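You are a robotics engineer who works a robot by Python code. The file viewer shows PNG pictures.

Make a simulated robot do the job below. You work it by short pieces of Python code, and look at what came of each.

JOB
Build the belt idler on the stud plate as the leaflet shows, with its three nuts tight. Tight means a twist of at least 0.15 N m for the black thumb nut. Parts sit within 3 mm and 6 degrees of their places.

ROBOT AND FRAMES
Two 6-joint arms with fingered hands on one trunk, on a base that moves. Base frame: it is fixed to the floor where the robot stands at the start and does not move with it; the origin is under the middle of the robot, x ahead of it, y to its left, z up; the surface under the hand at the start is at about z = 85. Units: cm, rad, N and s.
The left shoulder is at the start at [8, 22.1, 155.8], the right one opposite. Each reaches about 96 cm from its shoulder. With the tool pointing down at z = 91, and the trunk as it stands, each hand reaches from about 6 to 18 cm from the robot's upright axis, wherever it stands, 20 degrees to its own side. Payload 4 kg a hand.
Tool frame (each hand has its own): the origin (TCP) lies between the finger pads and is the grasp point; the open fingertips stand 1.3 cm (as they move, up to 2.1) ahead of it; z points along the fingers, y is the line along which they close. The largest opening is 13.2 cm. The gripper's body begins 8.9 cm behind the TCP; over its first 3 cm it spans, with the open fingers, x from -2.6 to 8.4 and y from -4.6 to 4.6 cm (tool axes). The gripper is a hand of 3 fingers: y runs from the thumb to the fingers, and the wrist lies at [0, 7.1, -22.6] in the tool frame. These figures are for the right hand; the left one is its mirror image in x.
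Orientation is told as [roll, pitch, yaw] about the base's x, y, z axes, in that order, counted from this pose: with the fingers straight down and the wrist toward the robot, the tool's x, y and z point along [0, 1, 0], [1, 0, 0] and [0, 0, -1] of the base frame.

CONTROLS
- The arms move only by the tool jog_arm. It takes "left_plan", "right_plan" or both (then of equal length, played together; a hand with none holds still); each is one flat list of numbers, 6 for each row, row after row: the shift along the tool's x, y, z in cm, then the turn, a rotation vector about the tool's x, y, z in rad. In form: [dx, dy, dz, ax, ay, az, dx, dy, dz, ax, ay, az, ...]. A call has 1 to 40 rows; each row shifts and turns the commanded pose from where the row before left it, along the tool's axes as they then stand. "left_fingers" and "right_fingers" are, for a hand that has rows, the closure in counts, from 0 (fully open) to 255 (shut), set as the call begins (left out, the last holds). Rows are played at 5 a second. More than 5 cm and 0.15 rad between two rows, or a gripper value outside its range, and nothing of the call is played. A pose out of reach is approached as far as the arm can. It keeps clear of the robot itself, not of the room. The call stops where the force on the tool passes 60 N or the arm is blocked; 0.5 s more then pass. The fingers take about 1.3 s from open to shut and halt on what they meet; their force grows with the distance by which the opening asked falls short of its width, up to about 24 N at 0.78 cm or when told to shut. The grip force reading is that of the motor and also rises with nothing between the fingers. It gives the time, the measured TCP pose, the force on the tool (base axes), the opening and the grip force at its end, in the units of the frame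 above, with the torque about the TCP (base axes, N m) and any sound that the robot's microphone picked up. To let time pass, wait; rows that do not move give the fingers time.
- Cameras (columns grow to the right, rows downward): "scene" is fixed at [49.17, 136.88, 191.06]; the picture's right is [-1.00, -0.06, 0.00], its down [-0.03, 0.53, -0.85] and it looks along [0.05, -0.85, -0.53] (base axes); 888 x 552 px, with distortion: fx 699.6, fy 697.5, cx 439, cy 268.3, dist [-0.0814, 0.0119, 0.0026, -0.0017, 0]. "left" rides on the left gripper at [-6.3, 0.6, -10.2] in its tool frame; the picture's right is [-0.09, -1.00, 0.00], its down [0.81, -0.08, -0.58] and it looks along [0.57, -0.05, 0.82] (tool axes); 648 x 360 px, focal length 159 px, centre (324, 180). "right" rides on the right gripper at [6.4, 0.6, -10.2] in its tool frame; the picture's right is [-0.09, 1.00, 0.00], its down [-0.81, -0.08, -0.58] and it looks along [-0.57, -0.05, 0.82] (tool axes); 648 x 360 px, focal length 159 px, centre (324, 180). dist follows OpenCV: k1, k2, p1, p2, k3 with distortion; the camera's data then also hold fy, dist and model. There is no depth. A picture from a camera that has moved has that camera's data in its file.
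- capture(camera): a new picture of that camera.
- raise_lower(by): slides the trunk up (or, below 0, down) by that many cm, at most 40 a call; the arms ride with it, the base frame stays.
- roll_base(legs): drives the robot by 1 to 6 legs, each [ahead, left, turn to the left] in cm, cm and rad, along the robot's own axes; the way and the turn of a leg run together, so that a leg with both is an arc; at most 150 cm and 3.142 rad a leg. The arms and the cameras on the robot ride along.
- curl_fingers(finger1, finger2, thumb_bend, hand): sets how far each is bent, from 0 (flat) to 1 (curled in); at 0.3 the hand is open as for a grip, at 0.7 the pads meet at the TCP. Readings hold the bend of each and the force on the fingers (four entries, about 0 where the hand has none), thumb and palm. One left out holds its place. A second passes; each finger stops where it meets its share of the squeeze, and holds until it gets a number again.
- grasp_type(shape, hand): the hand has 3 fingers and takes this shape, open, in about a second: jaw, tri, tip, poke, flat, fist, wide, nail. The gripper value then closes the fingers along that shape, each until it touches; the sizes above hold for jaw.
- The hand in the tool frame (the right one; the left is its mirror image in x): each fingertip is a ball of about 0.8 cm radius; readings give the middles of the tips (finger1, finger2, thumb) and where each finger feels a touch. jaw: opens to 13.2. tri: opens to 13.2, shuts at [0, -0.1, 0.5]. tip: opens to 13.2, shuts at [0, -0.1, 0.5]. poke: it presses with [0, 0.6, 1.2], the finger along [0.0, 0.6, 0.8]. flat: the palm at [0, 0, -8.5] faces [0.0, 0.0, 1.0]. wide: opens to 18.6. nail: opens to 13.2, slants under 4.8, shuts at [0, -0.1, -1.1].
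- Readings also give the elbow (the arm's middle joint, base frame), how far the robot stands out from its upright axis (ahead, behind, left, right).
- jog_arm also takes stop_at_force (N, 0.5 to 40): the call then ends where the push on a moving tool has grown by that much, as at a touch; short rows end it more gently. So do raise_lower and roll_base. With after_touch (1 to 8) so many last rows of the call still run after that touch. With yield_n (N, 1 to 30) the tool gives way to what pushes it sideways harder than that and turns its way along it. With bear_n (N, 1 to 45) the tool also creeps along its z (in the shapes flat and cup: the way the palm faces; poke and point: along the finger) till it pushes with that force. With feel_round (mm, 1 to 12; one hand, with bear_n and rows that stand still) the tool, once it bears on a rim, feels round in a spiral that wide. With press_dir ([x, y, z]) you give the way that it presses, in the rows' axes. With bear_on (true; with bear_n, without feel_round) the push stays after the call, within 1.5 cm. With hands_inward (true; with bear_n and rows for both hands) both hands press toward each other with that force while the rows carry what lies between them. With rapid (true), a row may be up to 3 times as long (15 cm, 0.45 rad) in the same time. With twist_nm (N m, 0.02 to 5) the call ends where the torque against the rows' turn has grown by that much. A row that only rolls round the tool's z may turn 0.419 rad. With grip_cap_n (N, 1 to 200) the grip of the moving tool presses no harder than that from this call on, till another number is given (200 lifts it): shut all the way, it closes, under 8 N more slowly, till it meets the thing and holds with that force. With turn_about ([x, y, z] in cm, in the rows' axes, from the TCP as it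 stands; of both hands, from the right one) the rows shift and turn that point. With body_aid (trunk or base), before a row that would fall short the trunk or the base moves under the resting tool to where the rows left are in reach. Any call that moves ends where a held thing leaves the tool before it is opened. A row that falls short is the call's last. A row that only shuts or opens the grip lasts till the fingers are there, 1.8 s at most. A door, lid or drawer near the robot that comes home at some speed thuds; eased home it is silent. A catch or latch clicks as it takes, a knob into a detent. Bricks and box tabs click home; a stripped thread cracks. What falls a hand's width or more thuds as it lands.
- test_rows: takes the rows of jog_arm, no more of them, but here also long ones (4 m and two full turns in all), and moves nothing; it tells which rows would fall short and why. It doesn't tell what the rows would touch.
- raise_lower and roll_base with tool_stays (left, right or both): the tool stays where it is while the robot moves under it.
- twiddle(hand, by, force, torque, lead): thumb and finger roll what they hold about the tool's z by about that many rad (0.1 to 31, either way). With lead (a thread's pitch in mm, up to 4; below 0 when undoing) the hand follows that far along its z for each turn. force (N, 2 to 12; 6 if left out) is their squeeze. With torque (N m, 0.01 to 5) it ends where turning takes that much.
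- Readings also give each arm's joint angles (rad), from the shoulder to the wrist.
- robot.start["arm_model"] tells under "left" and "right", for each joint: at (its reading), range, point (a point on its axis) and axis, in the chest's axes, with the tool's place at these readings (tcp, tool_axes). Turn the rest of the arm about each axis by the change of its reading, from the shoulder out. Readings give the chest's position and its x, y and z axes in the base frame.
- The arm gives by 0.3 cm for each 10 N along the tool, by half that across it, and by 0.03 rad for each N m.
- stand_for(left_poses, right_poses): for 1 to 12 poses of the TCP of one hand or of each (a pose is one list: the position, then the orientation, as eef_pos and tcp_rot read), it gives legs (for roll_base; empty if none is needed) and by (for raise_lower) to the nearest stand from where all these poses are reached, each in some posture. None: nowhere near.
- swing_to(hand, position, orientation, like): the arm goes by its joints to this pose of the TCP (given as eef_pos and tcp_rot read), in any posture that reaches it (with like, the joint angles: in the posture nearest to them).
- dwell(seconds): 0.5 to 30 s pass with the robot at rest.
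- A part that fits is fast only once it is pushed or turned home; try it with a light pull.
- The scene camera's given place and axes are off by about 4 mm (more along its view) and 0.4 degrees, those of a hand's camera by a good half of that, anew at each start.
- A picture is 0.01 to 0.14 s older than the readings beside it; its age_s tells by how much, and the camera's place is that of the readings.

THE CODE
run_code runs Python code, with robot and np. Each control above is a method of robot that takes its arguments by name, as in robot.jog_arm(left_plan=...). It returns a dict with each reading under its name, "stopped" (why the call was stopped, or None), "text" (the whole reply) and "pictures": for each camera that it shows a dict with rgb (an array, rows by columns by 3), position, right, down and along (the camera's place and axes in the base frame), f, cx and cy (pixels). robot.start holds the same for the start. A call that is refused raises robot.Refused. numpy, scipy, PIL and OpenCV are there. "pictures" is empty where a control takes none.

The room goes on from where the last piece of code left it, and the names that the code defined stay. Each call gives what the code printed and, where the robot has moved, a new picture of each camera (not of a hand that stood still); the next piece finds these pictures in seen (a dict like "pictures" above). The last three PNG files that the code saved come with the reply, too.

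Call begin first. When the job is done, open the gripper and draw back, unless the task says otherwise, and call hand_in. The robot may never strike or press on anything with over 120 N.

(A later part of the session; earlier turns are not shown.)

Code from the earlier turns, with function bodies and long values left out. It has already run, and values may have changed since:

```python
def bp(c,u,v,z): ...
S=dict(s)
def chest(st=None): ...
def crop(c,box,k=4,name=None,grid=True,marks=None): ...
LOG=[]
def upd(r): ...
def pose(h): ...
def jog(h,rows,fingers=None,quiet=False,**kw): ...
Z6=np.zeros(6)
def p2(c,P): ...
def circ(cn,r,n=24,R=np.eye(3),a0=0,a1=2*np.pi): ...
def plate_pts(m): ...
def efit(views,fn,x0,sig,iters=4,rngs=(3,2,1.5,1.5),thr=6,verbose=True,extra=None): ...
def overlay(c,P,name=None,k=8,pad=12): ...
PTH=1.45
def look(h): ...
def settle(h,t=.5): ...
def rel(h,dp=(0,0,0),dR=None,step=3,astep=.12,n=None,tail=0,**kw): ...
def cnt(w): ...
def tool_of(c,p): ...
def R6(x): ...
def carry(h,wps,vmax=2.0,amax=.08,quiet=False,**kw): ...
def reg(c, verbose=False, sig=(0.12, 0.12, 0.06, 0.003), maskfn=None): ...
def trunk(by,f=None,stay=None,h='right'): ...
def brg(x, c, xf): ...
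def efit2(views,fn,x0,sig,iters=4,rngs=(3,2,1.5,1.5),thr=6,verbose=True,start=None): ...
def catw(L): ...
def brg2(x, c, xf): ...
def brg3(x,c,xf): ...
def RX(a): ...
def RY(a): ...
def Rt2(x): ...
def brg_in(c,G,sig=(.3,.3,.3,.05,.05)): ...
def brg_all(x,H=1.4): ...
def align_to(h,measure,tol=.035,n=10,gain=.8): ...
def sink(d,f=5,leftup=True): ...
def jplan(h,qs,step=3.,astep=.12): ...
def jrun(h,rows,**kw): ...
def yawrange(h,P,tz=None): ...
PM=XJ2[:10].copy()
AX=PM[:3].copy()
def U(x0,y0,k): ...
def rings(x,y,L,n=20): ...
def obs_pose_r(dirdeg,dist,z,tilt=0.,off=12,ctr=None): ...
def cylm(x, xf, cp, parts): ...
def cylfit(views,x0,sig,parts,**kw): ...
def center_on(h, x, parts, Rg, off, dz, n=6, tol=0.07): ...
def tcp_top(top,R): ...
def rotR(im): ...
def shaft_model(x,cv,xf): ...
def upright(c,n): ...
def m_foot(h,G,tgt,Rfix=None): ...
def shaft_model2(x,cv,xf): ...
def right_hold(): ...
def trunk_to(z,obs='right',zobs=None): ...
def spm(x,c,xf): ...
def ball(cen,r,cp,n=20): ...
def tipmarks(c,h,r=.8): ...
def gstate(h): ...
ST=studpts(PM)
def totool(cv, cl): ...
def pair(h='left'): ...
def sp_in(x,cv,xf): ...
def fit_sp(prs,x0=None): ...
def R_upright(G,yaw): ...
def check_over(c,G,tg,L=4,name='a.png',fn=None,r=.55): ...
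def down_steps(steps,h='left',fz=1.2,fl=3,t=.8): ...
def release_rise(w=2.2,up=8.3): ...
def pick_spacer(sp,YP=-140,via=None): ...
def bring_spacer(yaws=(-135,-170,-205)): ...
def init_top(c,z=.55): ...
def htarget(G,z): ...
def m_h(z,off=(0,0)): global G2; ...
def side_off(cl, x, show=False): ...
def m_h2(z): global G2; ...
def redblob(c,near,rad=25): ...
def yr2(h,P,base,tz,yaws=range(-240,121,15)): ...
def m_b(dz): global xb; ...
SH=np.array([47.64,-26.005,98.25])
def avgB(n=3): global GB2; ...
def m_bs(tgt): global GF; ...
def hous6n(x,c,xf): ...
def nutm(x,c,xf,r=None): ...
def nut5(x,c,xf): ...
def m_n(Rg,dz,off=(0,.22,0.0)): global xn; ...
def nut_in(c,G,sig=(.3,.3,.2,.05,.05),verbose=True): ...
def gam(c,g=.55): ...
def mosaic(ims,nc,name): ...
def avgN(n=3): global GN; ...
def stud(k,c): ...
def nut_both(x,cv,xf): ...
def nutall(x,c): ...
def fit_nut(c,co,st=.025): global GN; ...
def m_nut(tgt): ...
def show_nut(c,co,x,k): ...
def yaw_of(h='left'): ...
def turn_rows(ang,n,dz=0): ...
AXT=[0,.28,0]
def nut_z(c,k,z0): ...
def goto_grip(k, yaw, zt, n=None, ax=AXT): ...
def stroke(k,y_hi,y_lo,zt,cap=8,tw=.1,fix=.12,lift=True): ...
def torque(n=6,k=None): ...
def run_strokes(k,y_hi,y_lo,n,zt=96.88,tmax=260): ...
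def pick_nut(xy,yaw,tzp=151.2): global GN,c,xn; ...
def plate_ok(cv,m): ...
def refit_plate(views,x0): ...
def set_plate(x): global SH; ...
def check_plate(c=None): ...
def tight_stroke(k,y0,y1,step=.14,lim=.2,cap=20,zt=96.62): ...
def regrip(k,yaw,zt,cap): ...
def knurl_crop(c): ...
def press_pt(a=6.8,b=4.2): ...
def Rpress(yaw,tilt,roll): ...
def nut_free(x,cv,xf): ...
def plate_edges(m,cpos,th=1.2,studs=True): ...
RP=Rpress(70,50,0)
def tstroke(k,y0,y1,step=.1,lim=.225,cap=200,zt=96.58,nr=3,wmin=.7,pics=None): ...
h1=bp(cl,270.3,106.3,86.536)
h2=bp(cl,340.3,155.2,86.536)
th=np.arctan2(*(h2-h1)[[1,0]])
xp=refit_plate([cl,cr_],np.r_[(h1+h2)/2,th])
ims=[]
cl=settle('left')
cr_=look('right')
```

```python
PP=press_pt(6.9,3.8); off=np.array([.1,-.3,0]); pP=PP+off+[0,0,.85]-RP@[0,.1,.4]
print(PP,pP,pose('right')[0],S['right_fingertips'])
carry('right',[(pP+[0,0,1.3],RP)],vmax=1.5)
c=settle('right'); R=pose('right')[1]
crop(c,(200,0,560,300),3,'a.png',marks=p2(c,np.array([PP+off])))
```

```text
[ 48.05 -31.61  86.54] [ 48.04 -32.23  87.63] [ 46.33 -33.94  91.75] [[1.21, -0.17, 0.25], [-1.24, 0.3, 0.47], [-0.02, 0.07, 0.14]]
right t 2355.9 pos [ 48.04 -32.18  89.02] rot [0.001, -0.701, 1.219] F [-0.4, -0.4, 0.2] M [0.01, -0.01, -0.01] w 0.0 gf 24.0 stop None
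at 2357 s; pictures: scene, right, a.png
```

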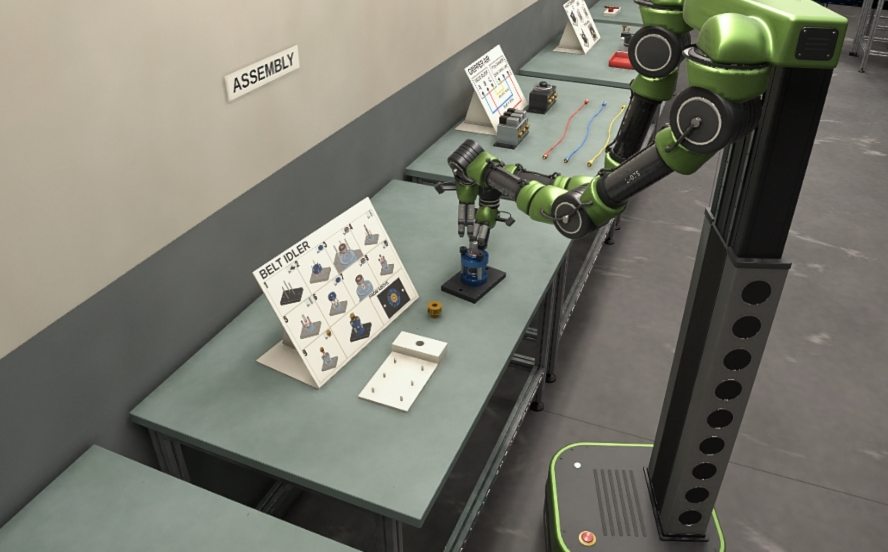

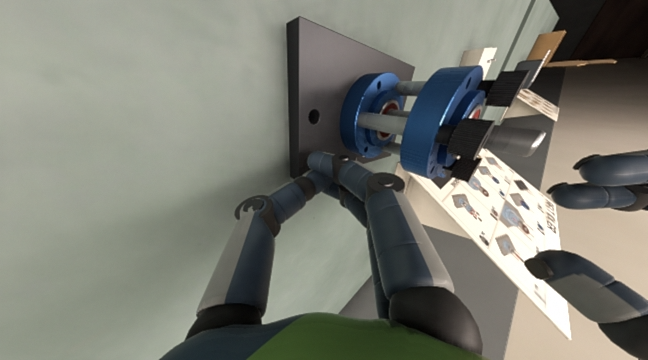

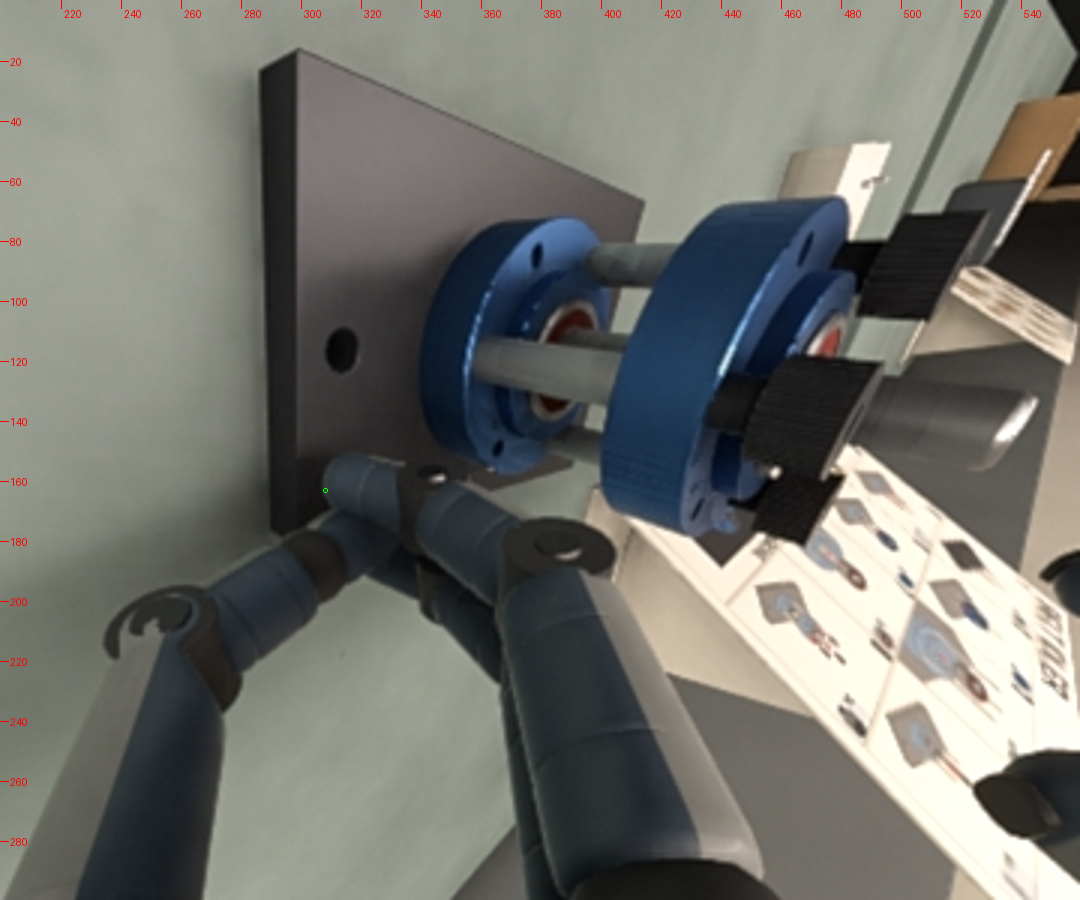

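```python
rel('right',[0,0,-2],step=.2,stop_at_force=3)
R=pose('right')[1]
jog('right',[Z6]*14,bear_n=16,press_dir=list(R.T@[0,0,-1]))
r=upd(robot.dwell(seconds=1)); print(r['right_mean force']); gstate('right')
cR0=settle('right'); XR0=refit_plate([cR0],PM[:4]+[.1,-.3,0,0]); print(XR0-PM[:4])
check_plate(look('left'))
```

```text
right t 2360.8 pos [ 47.9  -32.45  87.79] rot [0.003, -0.706, 1.217] F [-1.0, 0.2, 2.7] M [0.02, 0.06, 0.0] w 0.0 gf 5.1 stop stopped in row 9 (right hand): the force on the tool changed by as much as was asked; the commanded pose now lies on the row's line, as far along as the tool got
right t 2363.8 pos [ 48.04 -32.46  87.69] rot [0.005, -0.705, 1.219] F [-4.2, -1.0, 16.0] M [0.19, 0.19, 0.04] w 0.0 gf 5.4 stop None
[-4.38, -1.03, 16.66]
   tips [[1.17, 0.03, 0.24], [-1.19, 0.27, 0.52], [0.02, 0.16, 0.21]] F [21.3, 0.0, 0.0, 0.0, 0.1, 0.0] gf 5.2 w 0.0 touch [[0.92, -0.07, 0.95], None, None]
fit [48.688, -24.066, 86.489, -2.137] 
 sd [0.005, 0.013, 0.013, 0.001] n 65 / 84 cost 21.9
[ 0.14 -0.31 -0.05  0.  ]
   plate check: shift [ 0.21 -0.05] turn deg -0.12 n 68
at 2366 s; pictures: scene, right
```

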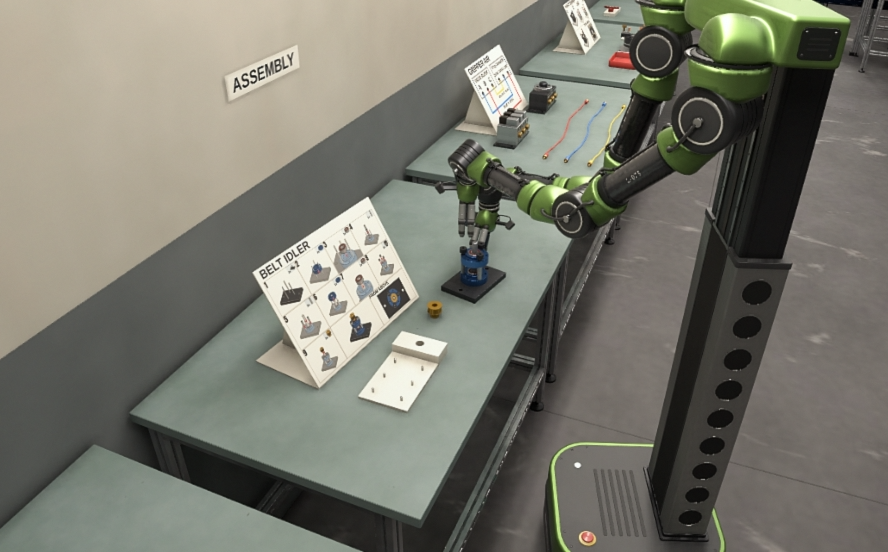

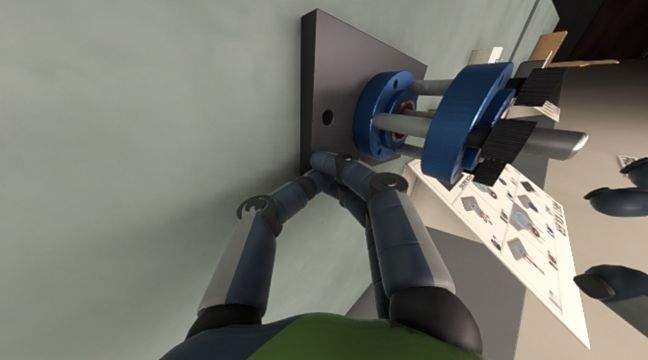

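```python
import io,contextlib
def ffl():
    f=S['left_finger forces']; return np.array(f[:2]+f[4:5])
def rcheck(v=True):
    c=look('right'); m=PM.copy(); x=XR0.copy()
    for it in range(2):
        m[:4]=x; o=plate_ok(c,m)
        def fn(x,cv,xf):
            m=PM.copy(); m[:4]=x; P,Tn=plate_edges(m,cv['position'],PTH); return P[o],Tn[o]
        x=efit([c],fn,x,[.5,.5,.05,.1],iters=2,rngs=(4,2),verbose=False)
    if v: print('   rcheck shift',np.round(x[:2]-XR0[:2],2),'turn %.2f'%np.degrees(x[3]-XR0[3]),'n',o.sum(),'rightF',S['right_wrist_force'])
    return x-XR0
def approach(k,yaw,zt):
    goto_grip(k,yaw,zt+.2)
    for j in range(4):
        goto_grip(k,yaw,zt); c=reg(settle('left')); e=tool_of(c,np.r_[ST[k][:2],zt])-AXT
        if np.linalg.norm(e[:2])<.08 and abs(e[2])<.06: break
    print('e',np.round(e,2),'regd',np.round(c['regd'],3),'ztop %.2f'%nut_z(c,k,96.42),ffl()); return c
jog('left',[Z6]*4,fingers=cnt(2.6),quiet=True)
goto_grip(1,94,99.5); c=reg(settle('left')); print(c['regd'],nut_z(c,1,96.42),tool_of(c,np.r_[ST[1][:2],99.5])-AXT)
goto_grip(1,94,97.6); c=reg(settle('left')); print(c['regd'],nut_z(c,1,96.42),tool_of(c,np.r_[ST[1][:2],97.6])-AXT, ffl())
P=np.vstack([circ(np.r_[ST[k][:2],96.4],1.0,16)[0] for k in range(3)]+[circ(SH,.75,12)[0]])
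overlay(c,P,'a.png',k=6,pad=40)
```

```text
[-0.03 -0.19 -0.02  0.  ] 96.43615705761559 [-0.05 -0.12  0.11]
[-0.01 -0.05 -0.08 -0.  ] 96.30568608976989 [ 0.04 -0.04 -0.04] [0.1 0.  0. ]
at 2374 s; pictures: scene, left, a.png
```

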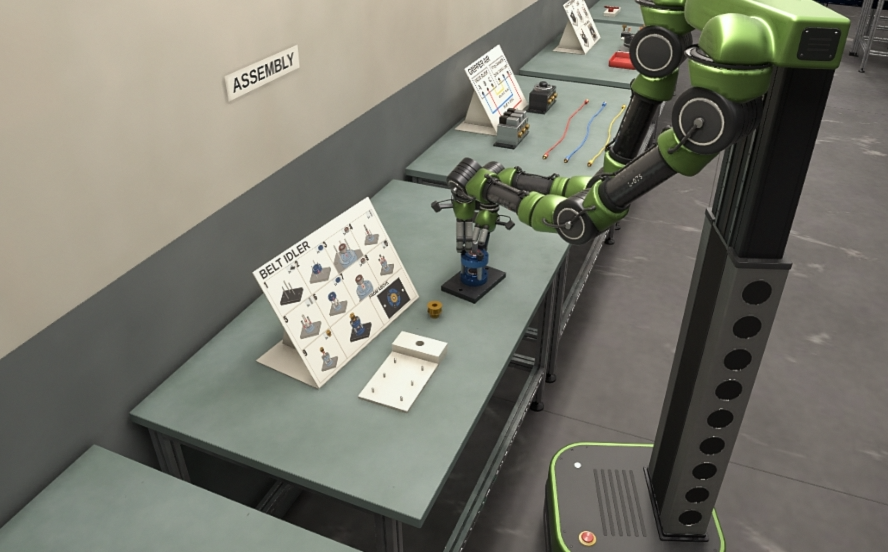

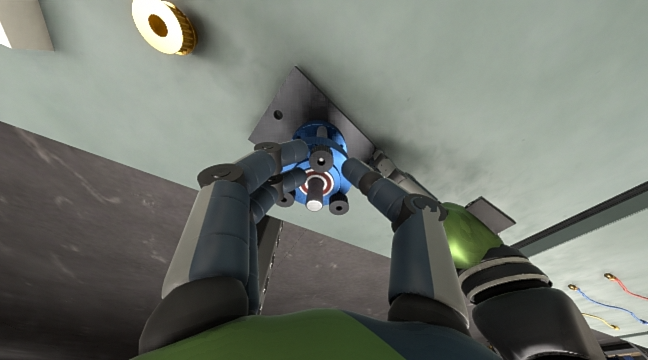

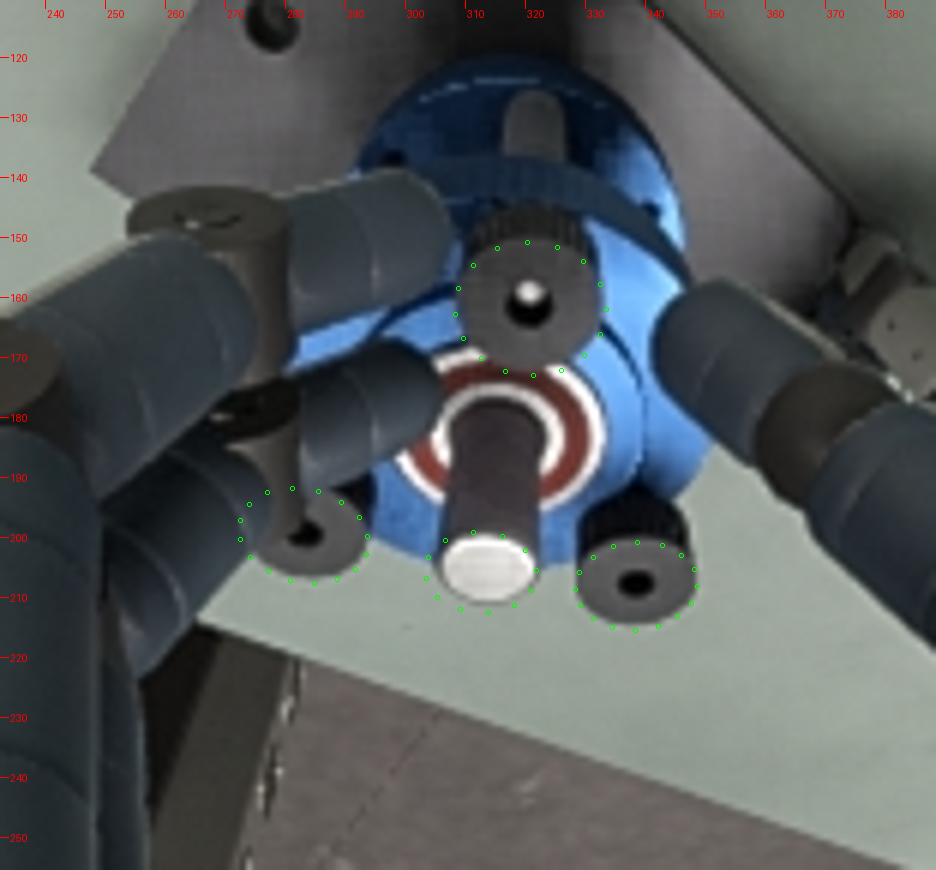

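```python
c=approach(1,92,96.62)
jog('left',[Z6]*6,fingers=cnt(.45),grip_cap_n=200,quiet=True); gstate('left'); torque(3); rcheck()
```

```text
e [ 0.02  0.01 -0.01] regd [ 0.07 -0.04 -0.    0.  ] ztop 96.39 [0.1 0.  0.1]
   tips [[-1.16, 1.42, 0.44], [1.19, 1.34, 0.42], [-0.03, -1.31, 0.31]] F [8.4, 9.4, 0.0, 0.1, 14.0, 0.0] gf 16.7 w 1.61 touch [[-0.73, 0.99, 0.35], [0.89, 0.96, 0.59], [-0.02, -0.7, 0.18]]
   F [ 0.44 -1.23  0.13] M [0.043, 0.04, 0.027] about stud 0.027 Mz list [0.02, 0.02, 0.04] [8.5, 9.4, 0.0, 0.1, 14.0, 0.0]
   rcheck shift [0.02 0.06] turn 0.07 n 73 rightF [-3.8, -0.1, 16.2]
at 2383 s; pictures: scene, left
```

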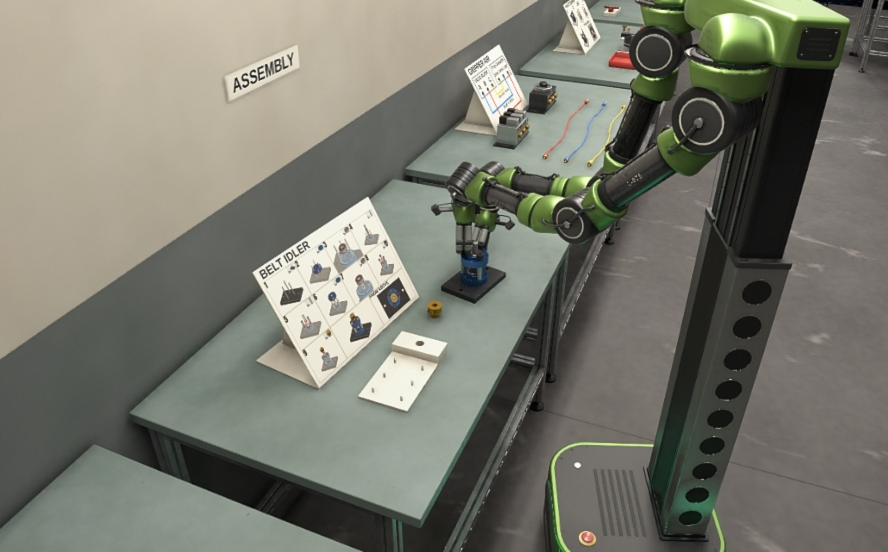

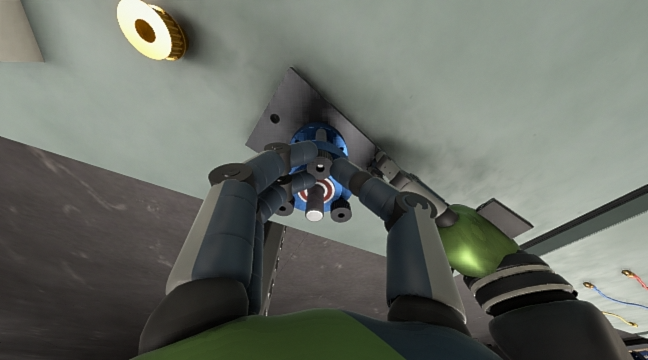

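```python
def steps(y1,step=.1,lim=.225,nr=3,wmin=.95,pics=None):
    y0=yaw_of(); y0=y1+((y0-y1+180)%360-180)
    n=max(1,int(round(np.radians(y0-y1)/step))); step=np.radians(y0-y1)/n; best=0
    for i in range(n):
        r=jog('left',turn_rows(step,2 if step>.06 else 1)+[Z6],turn_about=AXT,quiet=True); m0=r['left_moment'][2]
        with contextlib.redirect_stdout(io.StringIO()): M=torque(nr)
        best=max(best,M); tp=np.array(S['left_fingertips'])
        print('  yaw %.1f m0 %.2f M %.3f'%(yaw_of(),m0,M),'F',np.round(S['left_mean force'],1),'w',S['left_gripper_width'],ffl(),'ty',tp[:,1],'tx',tp[:,0],r['stopped'] or '',r.get('heard') or '', [l for l in r['text'].split('\n') if 'heard' in l])
        if pics is not None: pics.append((yaw_of(),M,look('right')))
        if M>lim or S['left_gripper_width']<wmin or tp[:2,1].min()<1.0 or np.linalg.norm(S['left_mean force'][:2])>8: break
    rcheck(); return best
steps(54)
gstate('left')
```

```text
yaw 86.6 m0 0.06 M 0.078 F [2.  1.2 0.1] w 1.58 [13.3 15.1 18.7] ty [ 1.31  1.34 -1.22] tx [-1.08  1.19  0.02]   []
  yaw 81.2 m0 0.11 M 0.097 F [-1.   2.5  0.8] w 1.58 [12.  17.  18.4] ty [ 1.31  1.34 -1.22] tx [-1.08  1.19  0.02]   []
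  yaw 75.9 m0 0.12 M 0.098 F [-1.6  3.   1.3] w 1.58 [11.3 17.3 18.4] ty [ 1.31  1.34 -1.22] tx [-1.08  1.19  0.02]   []
  yaw 70.4 m0 0.13 M 0.122 F [0.5 2.6 1. ] w 1.58 [10.9 16.9 18.5] ty [ 1.31  1.34 -1.22] tx [-1.08  1.19  0.02]   []
  yaw 65.1 m0 0.14 M 0.116 F [0.7 2.9 1.4] w 1.51 [11.6 16.9 19.1] ty [ 1.31  1.34 -1.22] tx [-1.08  1.19  0.02]   []
  yaw 59.6 m0 0.12 M 0.148 F [2.5 0.  1.4] w 1.49 [12.2 15.7 20.5] ty [ 1.27  1.34 -1.22] tx [-1.24  1.19  0.02]   []
  yaw 54.2 m0 0.16 M 0.152 F [ 2.9 -0.1  1.3] w 1.49 [12.7 15.9 20.3] ty [ 1.27  1.34 -1.22] tx [-1.24  1.19  0.02]   []
   rcheck shift [0.01 0.05] turn 0.06 n 83 rightF [-4.6, -0.7, 15.3]
   tips [[-1.24, 1.27, 0.36], [1.19, 1.34, 0.42], [0.02, -1.22, 0.24]] F [12.7, 15.9, 0.0, 0.0, 20.3, 0.0] gf 24.1 w 1.49 touch [[-0.79, 0.92, 0.38], [0.77, 0.92, 0.33], [0.12, -0.52, 0.23]]
at 2403 s; pictures: scene, left
```

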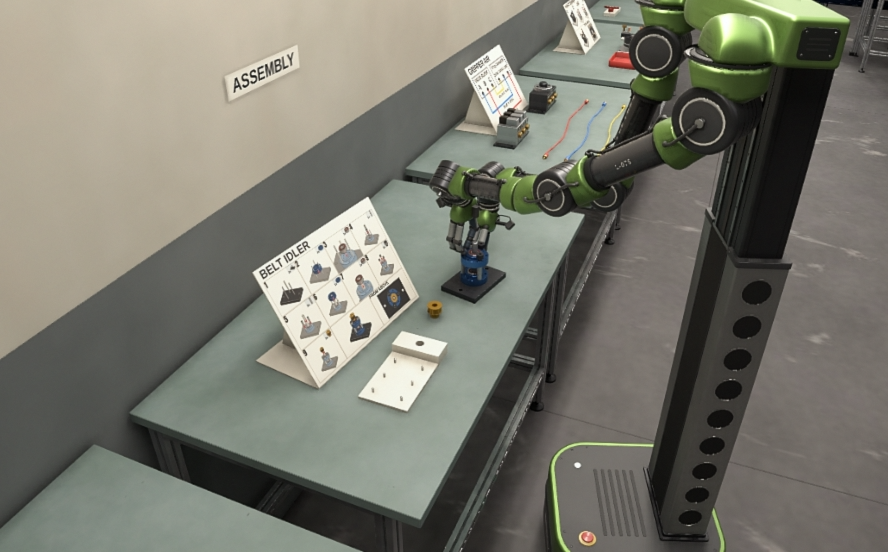

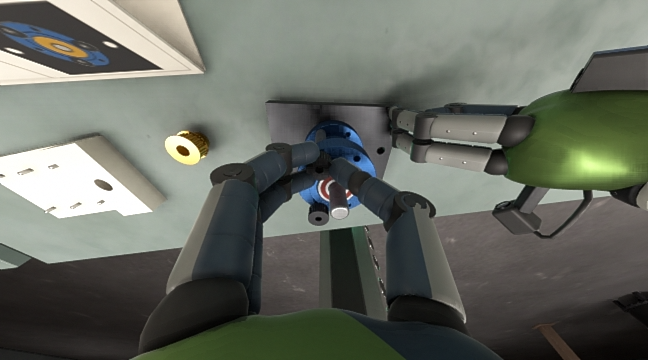

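```python
def release(w=2.6):
    r=jog('left',[Z6]*5,fingers=cnt(w),quiet=True); f=ffl(); print('   release',S['left_gripper_width'],f,S['left_wrist_force'])
    if f.max()>1.5 or np.linalg.norm(S['left_wrist_force'])>3: raise Exception('not free')
    jog('left',[[0,0,-.25,0,0,0]],quiet=True)
def grip(wask=.45):
    jog('left',[Z6]*8,fingers=cnt(wask),grip_cap_n=200,quiet=True); gstate('left'); return torque(2)
release(); c=approach(1,92,96.62); grip(); steps(54)
```

```text
release 2.42 [0. 0. 0.] [-0.6, 1.9, 3.8]
Traceback (most recent call last):
  File "code216", line 7, in <module>
    release(); c=approach(1,92,96.62); grip(); steps(54)
    ~~~~~~~^^
  File "code216", line 3, in release
    if f.max()>1.5 or np.linalg.norm(S['left_wrist_force'])>3: raise Exception('not free')
                                                               ^^^^^^^^^^^^^^^^^^^^^^^^^^^
Exception: not free
at 2407 s; pictures: scene, right, left
```

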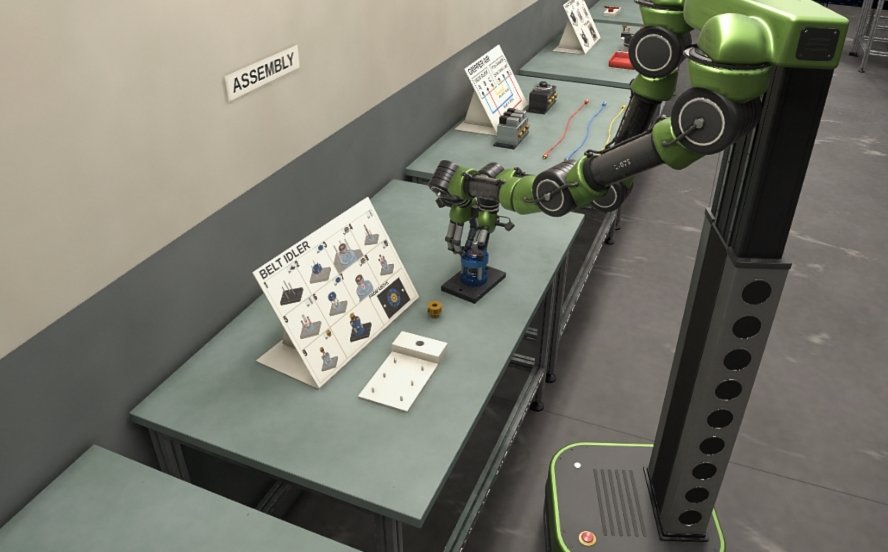

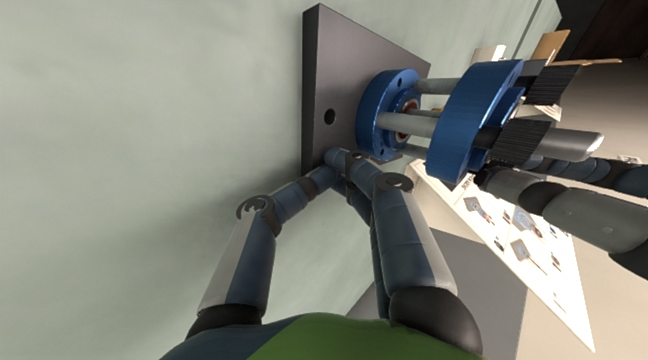

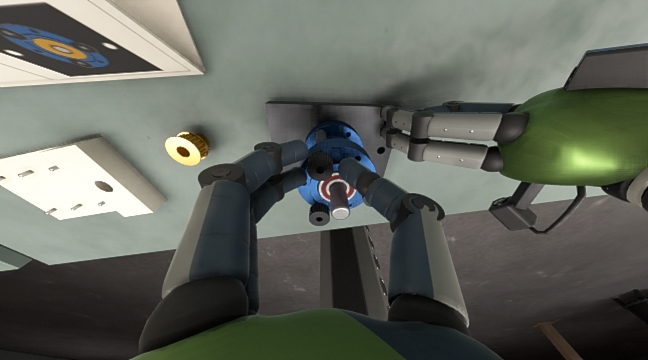

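```python
print(LOG[-1])
r=upd(robot.dwell(seconds=1)); print(r['text'])
rcheck()
```

```text
time: 2407.3
left_eef_pos: [51.69, -24.23, 96.37]
left_tcp_rot: [0.001, 0.004, 0.94]
left_wrist_force: [-0.6, 1.9, 3.8]
left_mean force: [0.41, 1.1, 2.62]
left_moment: [-0.07, 0.05, -0.04]
left_gripper_width: 2.42
left_finger_force: 0.1
left_shape: jaw
left_bend: [0.62, 0.63, 0.63]
left_finger forces: [0.0, 0.0, 0.1, 0.1, 0.0, 0.0]
left_fingertips: [[-1.22, 2.15, 0.53], [1.21, 2.06, 0.53], [-0.04, -1.88, 0.29]]
left_joint angles: [-0.702, 0.785, 0.0, 0.642, 0.71, -1.415, 1.534]
left_elbow: [30.31, 3.27, 127.53]
right_eef_pos: [48.08, -32.5, 87.32]
right_tcp_rot: [0.001, -0.705, 1.223]
right_wrist_force: [-0.2, -1.9, 5.8]
right_mean force: [-2.81, -1.99, 12.55]
right_moment: [-0.01, -0.01, 0.02]
right_gripper_width: 0.0
right_finger_force: 5.2
right_shape: jaw
right_bend: [0.67, 0.67, 0.72]
right_finger forces: [0.7, 0.4, 0.0, 0.0, 4.1, 0.1]
right_fingertips: [[1.19, 1.07, 0.92], [-1.18, 1.12, 0.94], [-0.05, 0.29, 0.07]]
right_touch: [[1.17, 0.6, 1.46], [-1.21, 0.59, 1.39], [0.0, -0.31, 0.7]]
right_joint angles: [0.471, 0.098, 0.0, 1.429, 0.007, -1.525, -1.695]
right_elbow: [14.37, -25.48, 114.56]
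left joints allow a turn about the tool's z of: [0.175, -1.222]
trunk travel left (down, up): [-76.7, 7.3]
robot x, y, heading: [-0.06, -0.16, -0.002]
stands out: [62.3, 29.0, 32.0, 46.3]
chest position: [0.13, -0.13, 151.4]
chest axes: [[1.0, -0.0017, -0.0016], [0.0017, 1.0, 0.0011], [0.0016, -0.0011, 1.0]]
time: 2408.3
left_eef_pos: [51.69, -24.24, 96.37]
left_tcp_rot: [0.0, 0.004, 0.941]
left_wrist_force: [0.3, 1.3, 4.8]
left_mean force: [-0.25, 1.28, 3.82]
left_moment: [-0.03, 0.07, -0.01]
left_gripper_width: 2.44
left_finger_force: 0.1
left_shape: jaw
left_bend: [0.62, 0.63, 0.63]
left_finger forces: [0.1, 0.0, 0.1, 0.0, 0.0, 0.1]
left_fingertips: [[-1.22, 2.15, 0.53], [1.21, 2.06, 0.53], [-0.04, -1.85, 0.48]]
left_joint angles: [-0.702, 0.785, 0.0, 0.642, 0.71, -1.414, 1.534]
left_elbow: [30.31, 3.27, 127.53]
right_eef_pos: [48.09, -32.46, 87.36]
right_tcp_rot: [-0.003, -0.704, 1.224]
right_wrist_force: [-0.9, -1.2, 6.6]
right_mean force: [-0.33, -1.52, 5.65]
right_moment: [-0.01, -0.01, -0.02]
right_gripper_width: 0.0
right_finger_force: 6.5
right_shape: jaw
right_bend: [0.67, 0.67, 0.72]
right_finger forces: [0.1, 0.0, 0.0, 0.1, 5.9, 0.1]
right_fingertips: [[1.12, 1.08, 0.91], [-1.18, 1.12, 0.94], [-0.06, 0.14, 0.05]]
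right_touch: [-, -, [-0.01, -0.33, 0.75]]
right_joint angles: [0.469, 0.096, 0.0, 1.433, 0.005, -1.524, -1.693]
right_elbow: [14.37, -25.48, 114.56]
trunk travel left (down, up): [-76.7, 7.3]
robot x, y, heading: [-0.06, -0.16, -0.002]
stands out: [62.3, 29.0, 32.0, 46.2]
chest position: [0.13, -0.12, 151.4]
chest axes: [[1.0, -0.0018, -0.0016], [0.0018, 1.0, 0.001], [0.0016, -0.001, 1.0]]
   rcheck shift [-0.07  0.04] turn -0.01 n 78 rightF [-0.9, -1.2, 6.6]
at 2408 s; pictures: scene
```

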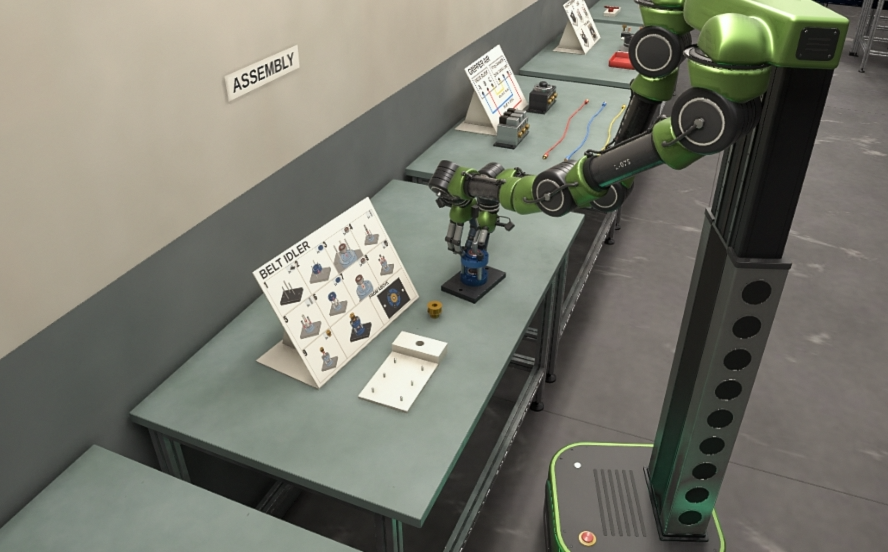

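```python
jog('left',[[0,0,-.25,0,0,0],[0,0,-.25,0,0,0],Z6]); 
R=pose('right')[1]
jog('right',[Z6]*14,bear_n=14,press_dir=list(R.T@[0,0,-1])); gstate('right')
for i in range(3):
    r=upd(robot.dwell(seconds=2)); print(r['right_mean force'],r['left_mean force'],r['right_fingertips'])
rcheck()
```

```text
left t 2410.3 pos [ 51.49 -24.26  96.99] rot [0.0, 0.002, 0.941] F [-0.5, -0.4, 0.4] M [0.02, -0.01, 0.0] w 2.46 gf 0.1 stop None
right t 2413.2 pos [ 48.16 -32.32  87.32] rot [-0.005, -0.71, 1.225] F [-0.8, 1.2, 13.0] M [0.18, -0.03, 0.04] w 0.0 gf 4.6 stop None
   tips [[1.22, 0.7, 0.72], [-1.22, 0.66, 0.72], [0.06, 0.16, 0.14]] F [8.5, 0.0, 0.0, 0.0, 7.2, 0.0] gf 4.6 w 0.0 touch [[1.06, 0.62, 1.24], None, [0.0, 0.17, 0.5]]
[0.24, 0.44, 13.0] [0.07, 0.08, -0.21] [[1.22, 0.7, 0.72], [-1.22, 0.66, 0.72], [0.06, 0.16, 0.14]]
[0.16, 0.36, 13.05] [0.08, -0.08, -0.07] [[1.22, 0.7, 0.72], [-1.22, 0.66, 0.72], [0.06, 0.16, 0.14]]
[0.26, 0.27, 13.11] [-0.01, -0.15, -0.18] [[1.22, 0.7, 0.72], [-1.22, 0.66, 0.72], [0.06, 0.16, 0.14]]
   rcheck shift [-0.06  0.21] turn 0.07 n 73 rightF [0.8, 0.2, 12.9]
at 2419 s; pictures: scene, left
```

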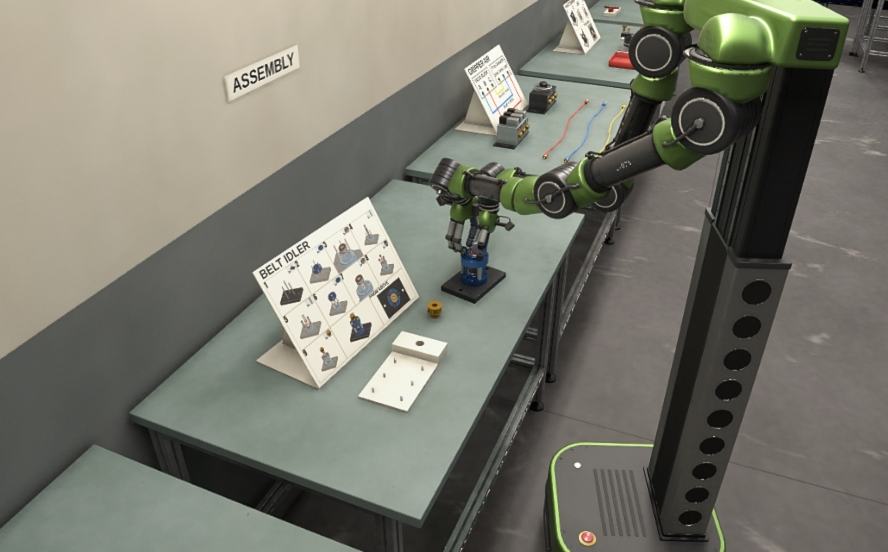

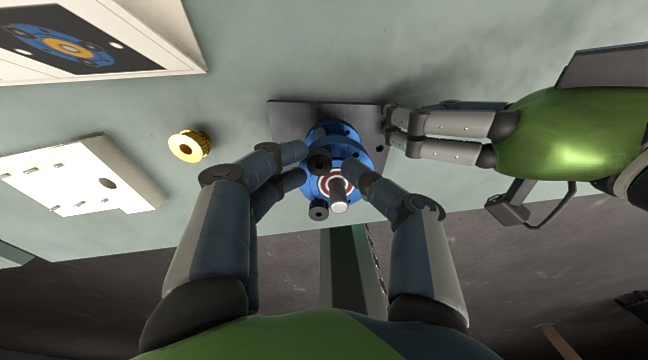

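```python
x=check_plate(look('left'))
goto_grip(1,92,97.0); x=check_plate(settle('left'))
XR0=XR0+rcheck()
c=approach(1,92,96.62); grip(); steps(58)
```

```text
plate check: shift [ 0.02 -0.07] turn deg 0.38 n 43
   plate check: shift [ 0.07 -0.05] turn deg 0.22 n 49
   rcheck shift [-0.06  0.2 ] turn 0.05 n 67 rightF [0.7, 0.9, 12.7]
e [-0.05 -0.03  0.05] regd [ 0.1  -0.11 -0.01  0.  ] ztop 96.35 [0. 0. 0.]
   tips [[-1.19, 1.07, 0.41], [1.2, 1.4, 0.52], [0.01, -1.31, 0.32]] F [8.9, 18.7, 0.0, 0.0, 20.4, 0.0] gf 23.0 w 1.21 touch [[-0.7, 0.77, 0.49], [1.34, 1.11, 1.09], [0.0, -0.74, 0.34]]
   F [ 6.02 -1.62 -0.24] M [0.15, -0.02, -0.185] about stud -0.171 Mz list [-0.18, -0.19] [8.9, 18.8, 0.0, 0.1, 20.4, 0.1]
  yaw 86.9 m0 0.05 M 0.046 F [ 4.3 -1.4 -0.1] w 1.2 [10.9 14.2 22. ] ty [ 1.23  1.3  -1.31] tx [-1.19  1.18  0.01]   []
  yaw 81.1 m0 0.09 M 0.073 F [ 0.8 -2.   0.2] w 1.2 [11.4 13.7 21.9] ty [ 1.23  1.18 -1.31] tx [-1.19  1.19  0.01]   []
  yaw 75.5 m0 0.07 M 0.029 F [ 0.9 -0.1  0.2] w 1.21 [10.5  8.7 14.1] ty [ 1.41  1.2  -1.31] tx [-1.21  1.16  0.01]   []
  yaw 69.9 m0 0.08 M 0.104 F [-2.9 -0.9  0.1] w 1.22 [12.3 12.1 20.5] ty [ 1.41  1.   -1.17] tx [-1.21  1.2   0.02]   []
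  yaw 64.3 m0 0.15 M 0.154 F [-2.7 -0.4  0.1] w 1.22 [13.3 13.8 21.5] ty [ 1.41  1.   -1.38] tx [-1.21  1.2   0.09]   []
  yaw 58.7 m0 0.18 M 0.143 F [-2.6  1.8 -0. ] w 1.22 [14.7 16.2 21. ] ty [ 1.44  1.   -1.27] tx [-1.24  1.2   0.01]   []
   rcheck shift [ 0.04 -0.23] turn -0.08 n 75 rightF [1.3, 2.9, 12.9]
at 2444 s; pictures: scene, left
```

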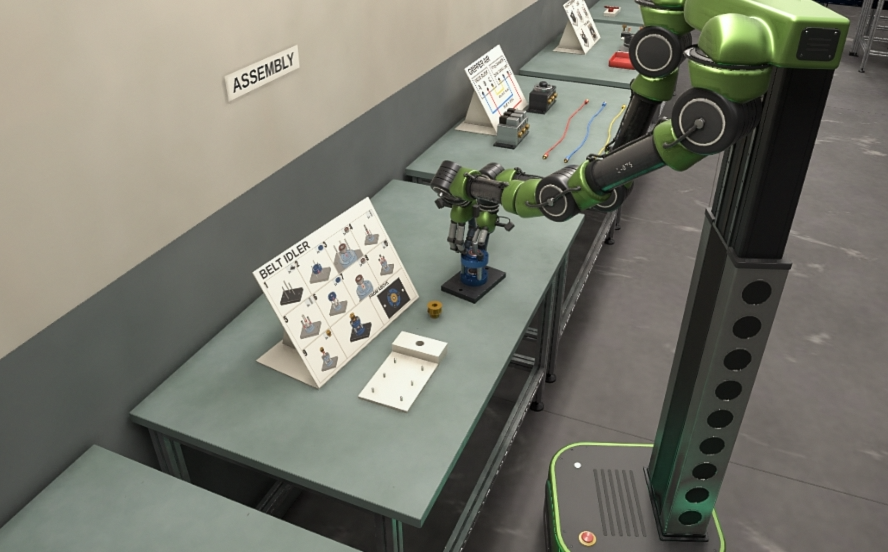

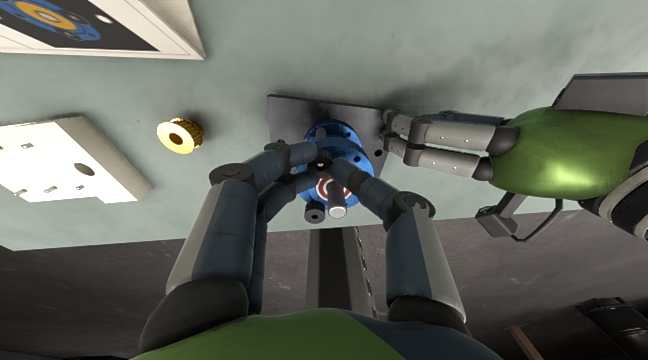

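```python
def release(w=2.6):
    r=jog('left',[Z6]*5,fingers=cnt(w),quiet=True); f=ffl(); print('   release',S['left_gripper_width'],f,S['left_wrist_force'],'R',S['right_wrist_force'],S['right_fingertips'])
    if f.max()>3 or np.linalg.norm(S['left_wrist_force'])>7: raise Exception('not free')
    jog('left',[[0,0,-.35,0,0,0],Z6],quiet=True); f=ffl()
    if f.max()>1 or np.linalg.norm(S['left_wrist_force'])>2.5: raise Exception('not free 2')
release(); c=approach(1,78,96.62); M0=grip()
if abs(M0)<.06: steps(50,step=.08)
```

```text
release 2.61 [0.  0.  0.1] [0.4, 1.1, 0.1] R [1.0, 2.7, 12.5] [[1.22, 0.93, 0.7], [-1.23, 0.81, 0.74], [0.05, 0.31, 0.05]]
e [0.04 0.05 0.08] regd [ 0.08  0.02 -0.    0.  ] ztop 96.46 [0.  0.1 0. ]
   tips [[-1.19, 1.32, 0.46], [1.18, 1.33, 0.44], [-0.06, -1.17, 0.17]] F [9.4, 10.3, 0.0, 0.1, 20.4, 0.0] gf 23.7 w 1.67 touch [[-0.74, 0.96, 0.38], [0.82, 0.87, 0.39], [0.1, -0.61, 0.29]]
   F [ 1.16 -3.09  0.27] M [0.015, -0.01, 0.01] about stud 0.014 Mz list [0.01, 0.01] [9.4, 10.3, 0.0, 0.0, 20.3, 0.0]
  yaw 73.6 m0 0.00 M 0.033 F [-1.5  0.7  0.3] w 1.49 [ 7.5  9.2 13.9] ty [ 1.41  1.33 -1.23] tx [-1.21  1.18  0.03]   []
  yaw 68.8 m0 0.06 M 0.068 F [-3.5  1.9 -0. ] w 1.47 [11.3 13.1 18. ] ty [ 1.41  1.23 -1.23] tx [-1.21  1.12  0.03]   []
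  yaw 64.4 m0 0.16 M 0.130 F [-5.5  2.  -0.2] w 1.46 [11.1 14.6 19.2] ty [ 1.41  1.23 -1.23] tx [-1.21  1.12  0.03]   []
  yaw 59.4 m0 0.16 M 0.161 F [-5.5  2.8  0.2] w 1.45 [12.5 17.2 20. ] ty [ 1.41  1.12 -1.21] tx [-1.21  1.17  0.03]   []
  yaw 54.9 m0 0.16 M 0.168 F [-4.3  2.4  0.3] w 1.46 [12.6 17.  20.3] ty [ 1.41  1.12 -1.21] tx [-1.21  1.17  0.03]   []
  yaw 50.0 m0 0.22 M 0.187 F [-6.1  5.8  0.3] w 1.48 [13.1 19.6 19.9] ty [ 1.41  1.12 -1.22] tx [-1.21  1.17 -0.03]   []
   rcheck shift [ 0.04 -0.22] turn -0.09 n 80 rightF [1.4, 2.1, 12.0]
at 2471 s; pictures: scene, left
```

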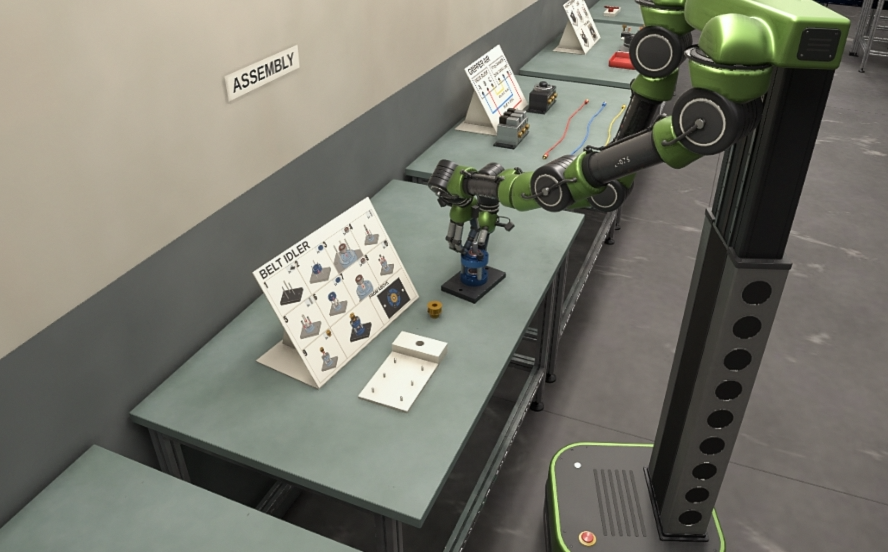

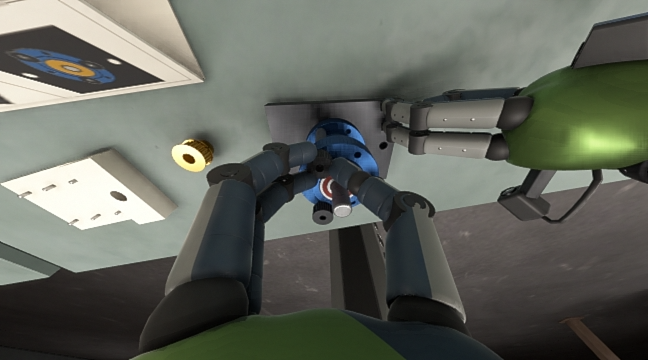

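```python
print(torque(4)); print(S['left_touch'])
release(); c=approach(1,81,96.6); M0=grip()
if abs(M0)<.06: steps(52,step=.08); print(S['left_touch'])
```

```text
F [-5.66  5.14  0.49] M [0.068, 0.045, 0.205] about stud 0.187 Mz list [0.21, 0.18, 0.21, 0.22] [13.0, 19.4, 0.1, 0.1, 19.9, 0.0]
0.18672669118497331
[[-0.76, 0.99, 0.4], [0.7, 0.87, 0.58], [-0.03, -0.59, 0.32]]
   release 2.41 [0.1 0.3 0.1] [-0.1, 0.3, 0.1] R [0.8, 3.6, 13.2] [[1.19, 0.85, 0.69], [-1.19, 0.76, 0.66], [0.05, 0.31, 0.05]]
e [ 0.01 -0.03 -0.  ] regd [ 0.07 -0.22  0.04  0.  ] ztop 96.30 [0. 0. 0.]
   tips [[-1.19, 1.28, 0.54], [1.17, 1.19, 0.46], [0.0, -1.27, 0.2]] F [13.2, 11.0, 0.1, 0.0, 20.1, 0.1] gf 23.9 w 1.42 touch [[-0.78, 1.01, 0.46], [0.76, 0.95, 0.42], [0.06, -0.77, 0.18]]
   F [ 0.96 -0.99  0.07] M [0.04, -0.005, 0.0] about stud 0.002 Mz list [-0.01, 0.01] [13.4, 10.6, 0.1, 0.0, 20.4, 0.1]
  yaw 76.4 m0 0.09 M 0.099 F [ 1.   2.4 -1.1] w 1.41 [14.3 15.8 18.6] ty [ 1.28  1.19 -1.22] tx [-1.19  1.17 -0.06]   []
  yaw 71.6 m0 0.16 M 0.163 F [ 1.4 -0.2 -0.8] w 1.41 [12.5 17.5 21.3] ty [ 1.29  1.19 -1.22] tx [-1.11  1.17 -0.06]   []
  yaw 66.6 m0 0.13 M 0.126 F [ 2.2  2.3 -1.3] w 1.4 [14.3 16.  18.1] ty [ 1.28  1.19 -1.22] tx [-1.17  1.17 -0.06]   []
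  yaw 61.3 m0 0.08 M 0.055 F [-0.5  3.2 -0.4] w 1.37 [15.3 13.6 18. ] ty [ 1.38  1.17 -1.22] tx [-1.22  1.2  -0.06]   []
  yaw 56.9 m0 0.10 M 0.096 F [-1.9  3.2 -0.8] w 1.35 [14.4 13.3 18.5] ty [ 1.38  1.02 -1.22] tx [-1.22  1.27 -0.06]   []
  yaw 51.8 m0 0.15 M 0.162 F [-1.8  5.8  0.2] w 1.41 [14.8 14.9 17.7] ty [ 1.38  1.02 -1.22] tx [-1.22  1.27 -0.06]   []
   rcheck shift [ 0.04 -0.22] turn -0.10 n 81 rightF [0.5, 1.4, 13.3]
[[-0.91, 0.95, 0.47], [0.67, 0.65, 0.48], [-0.04, -0.59, 0.08]]
at 2498 s; pictures: scene
```

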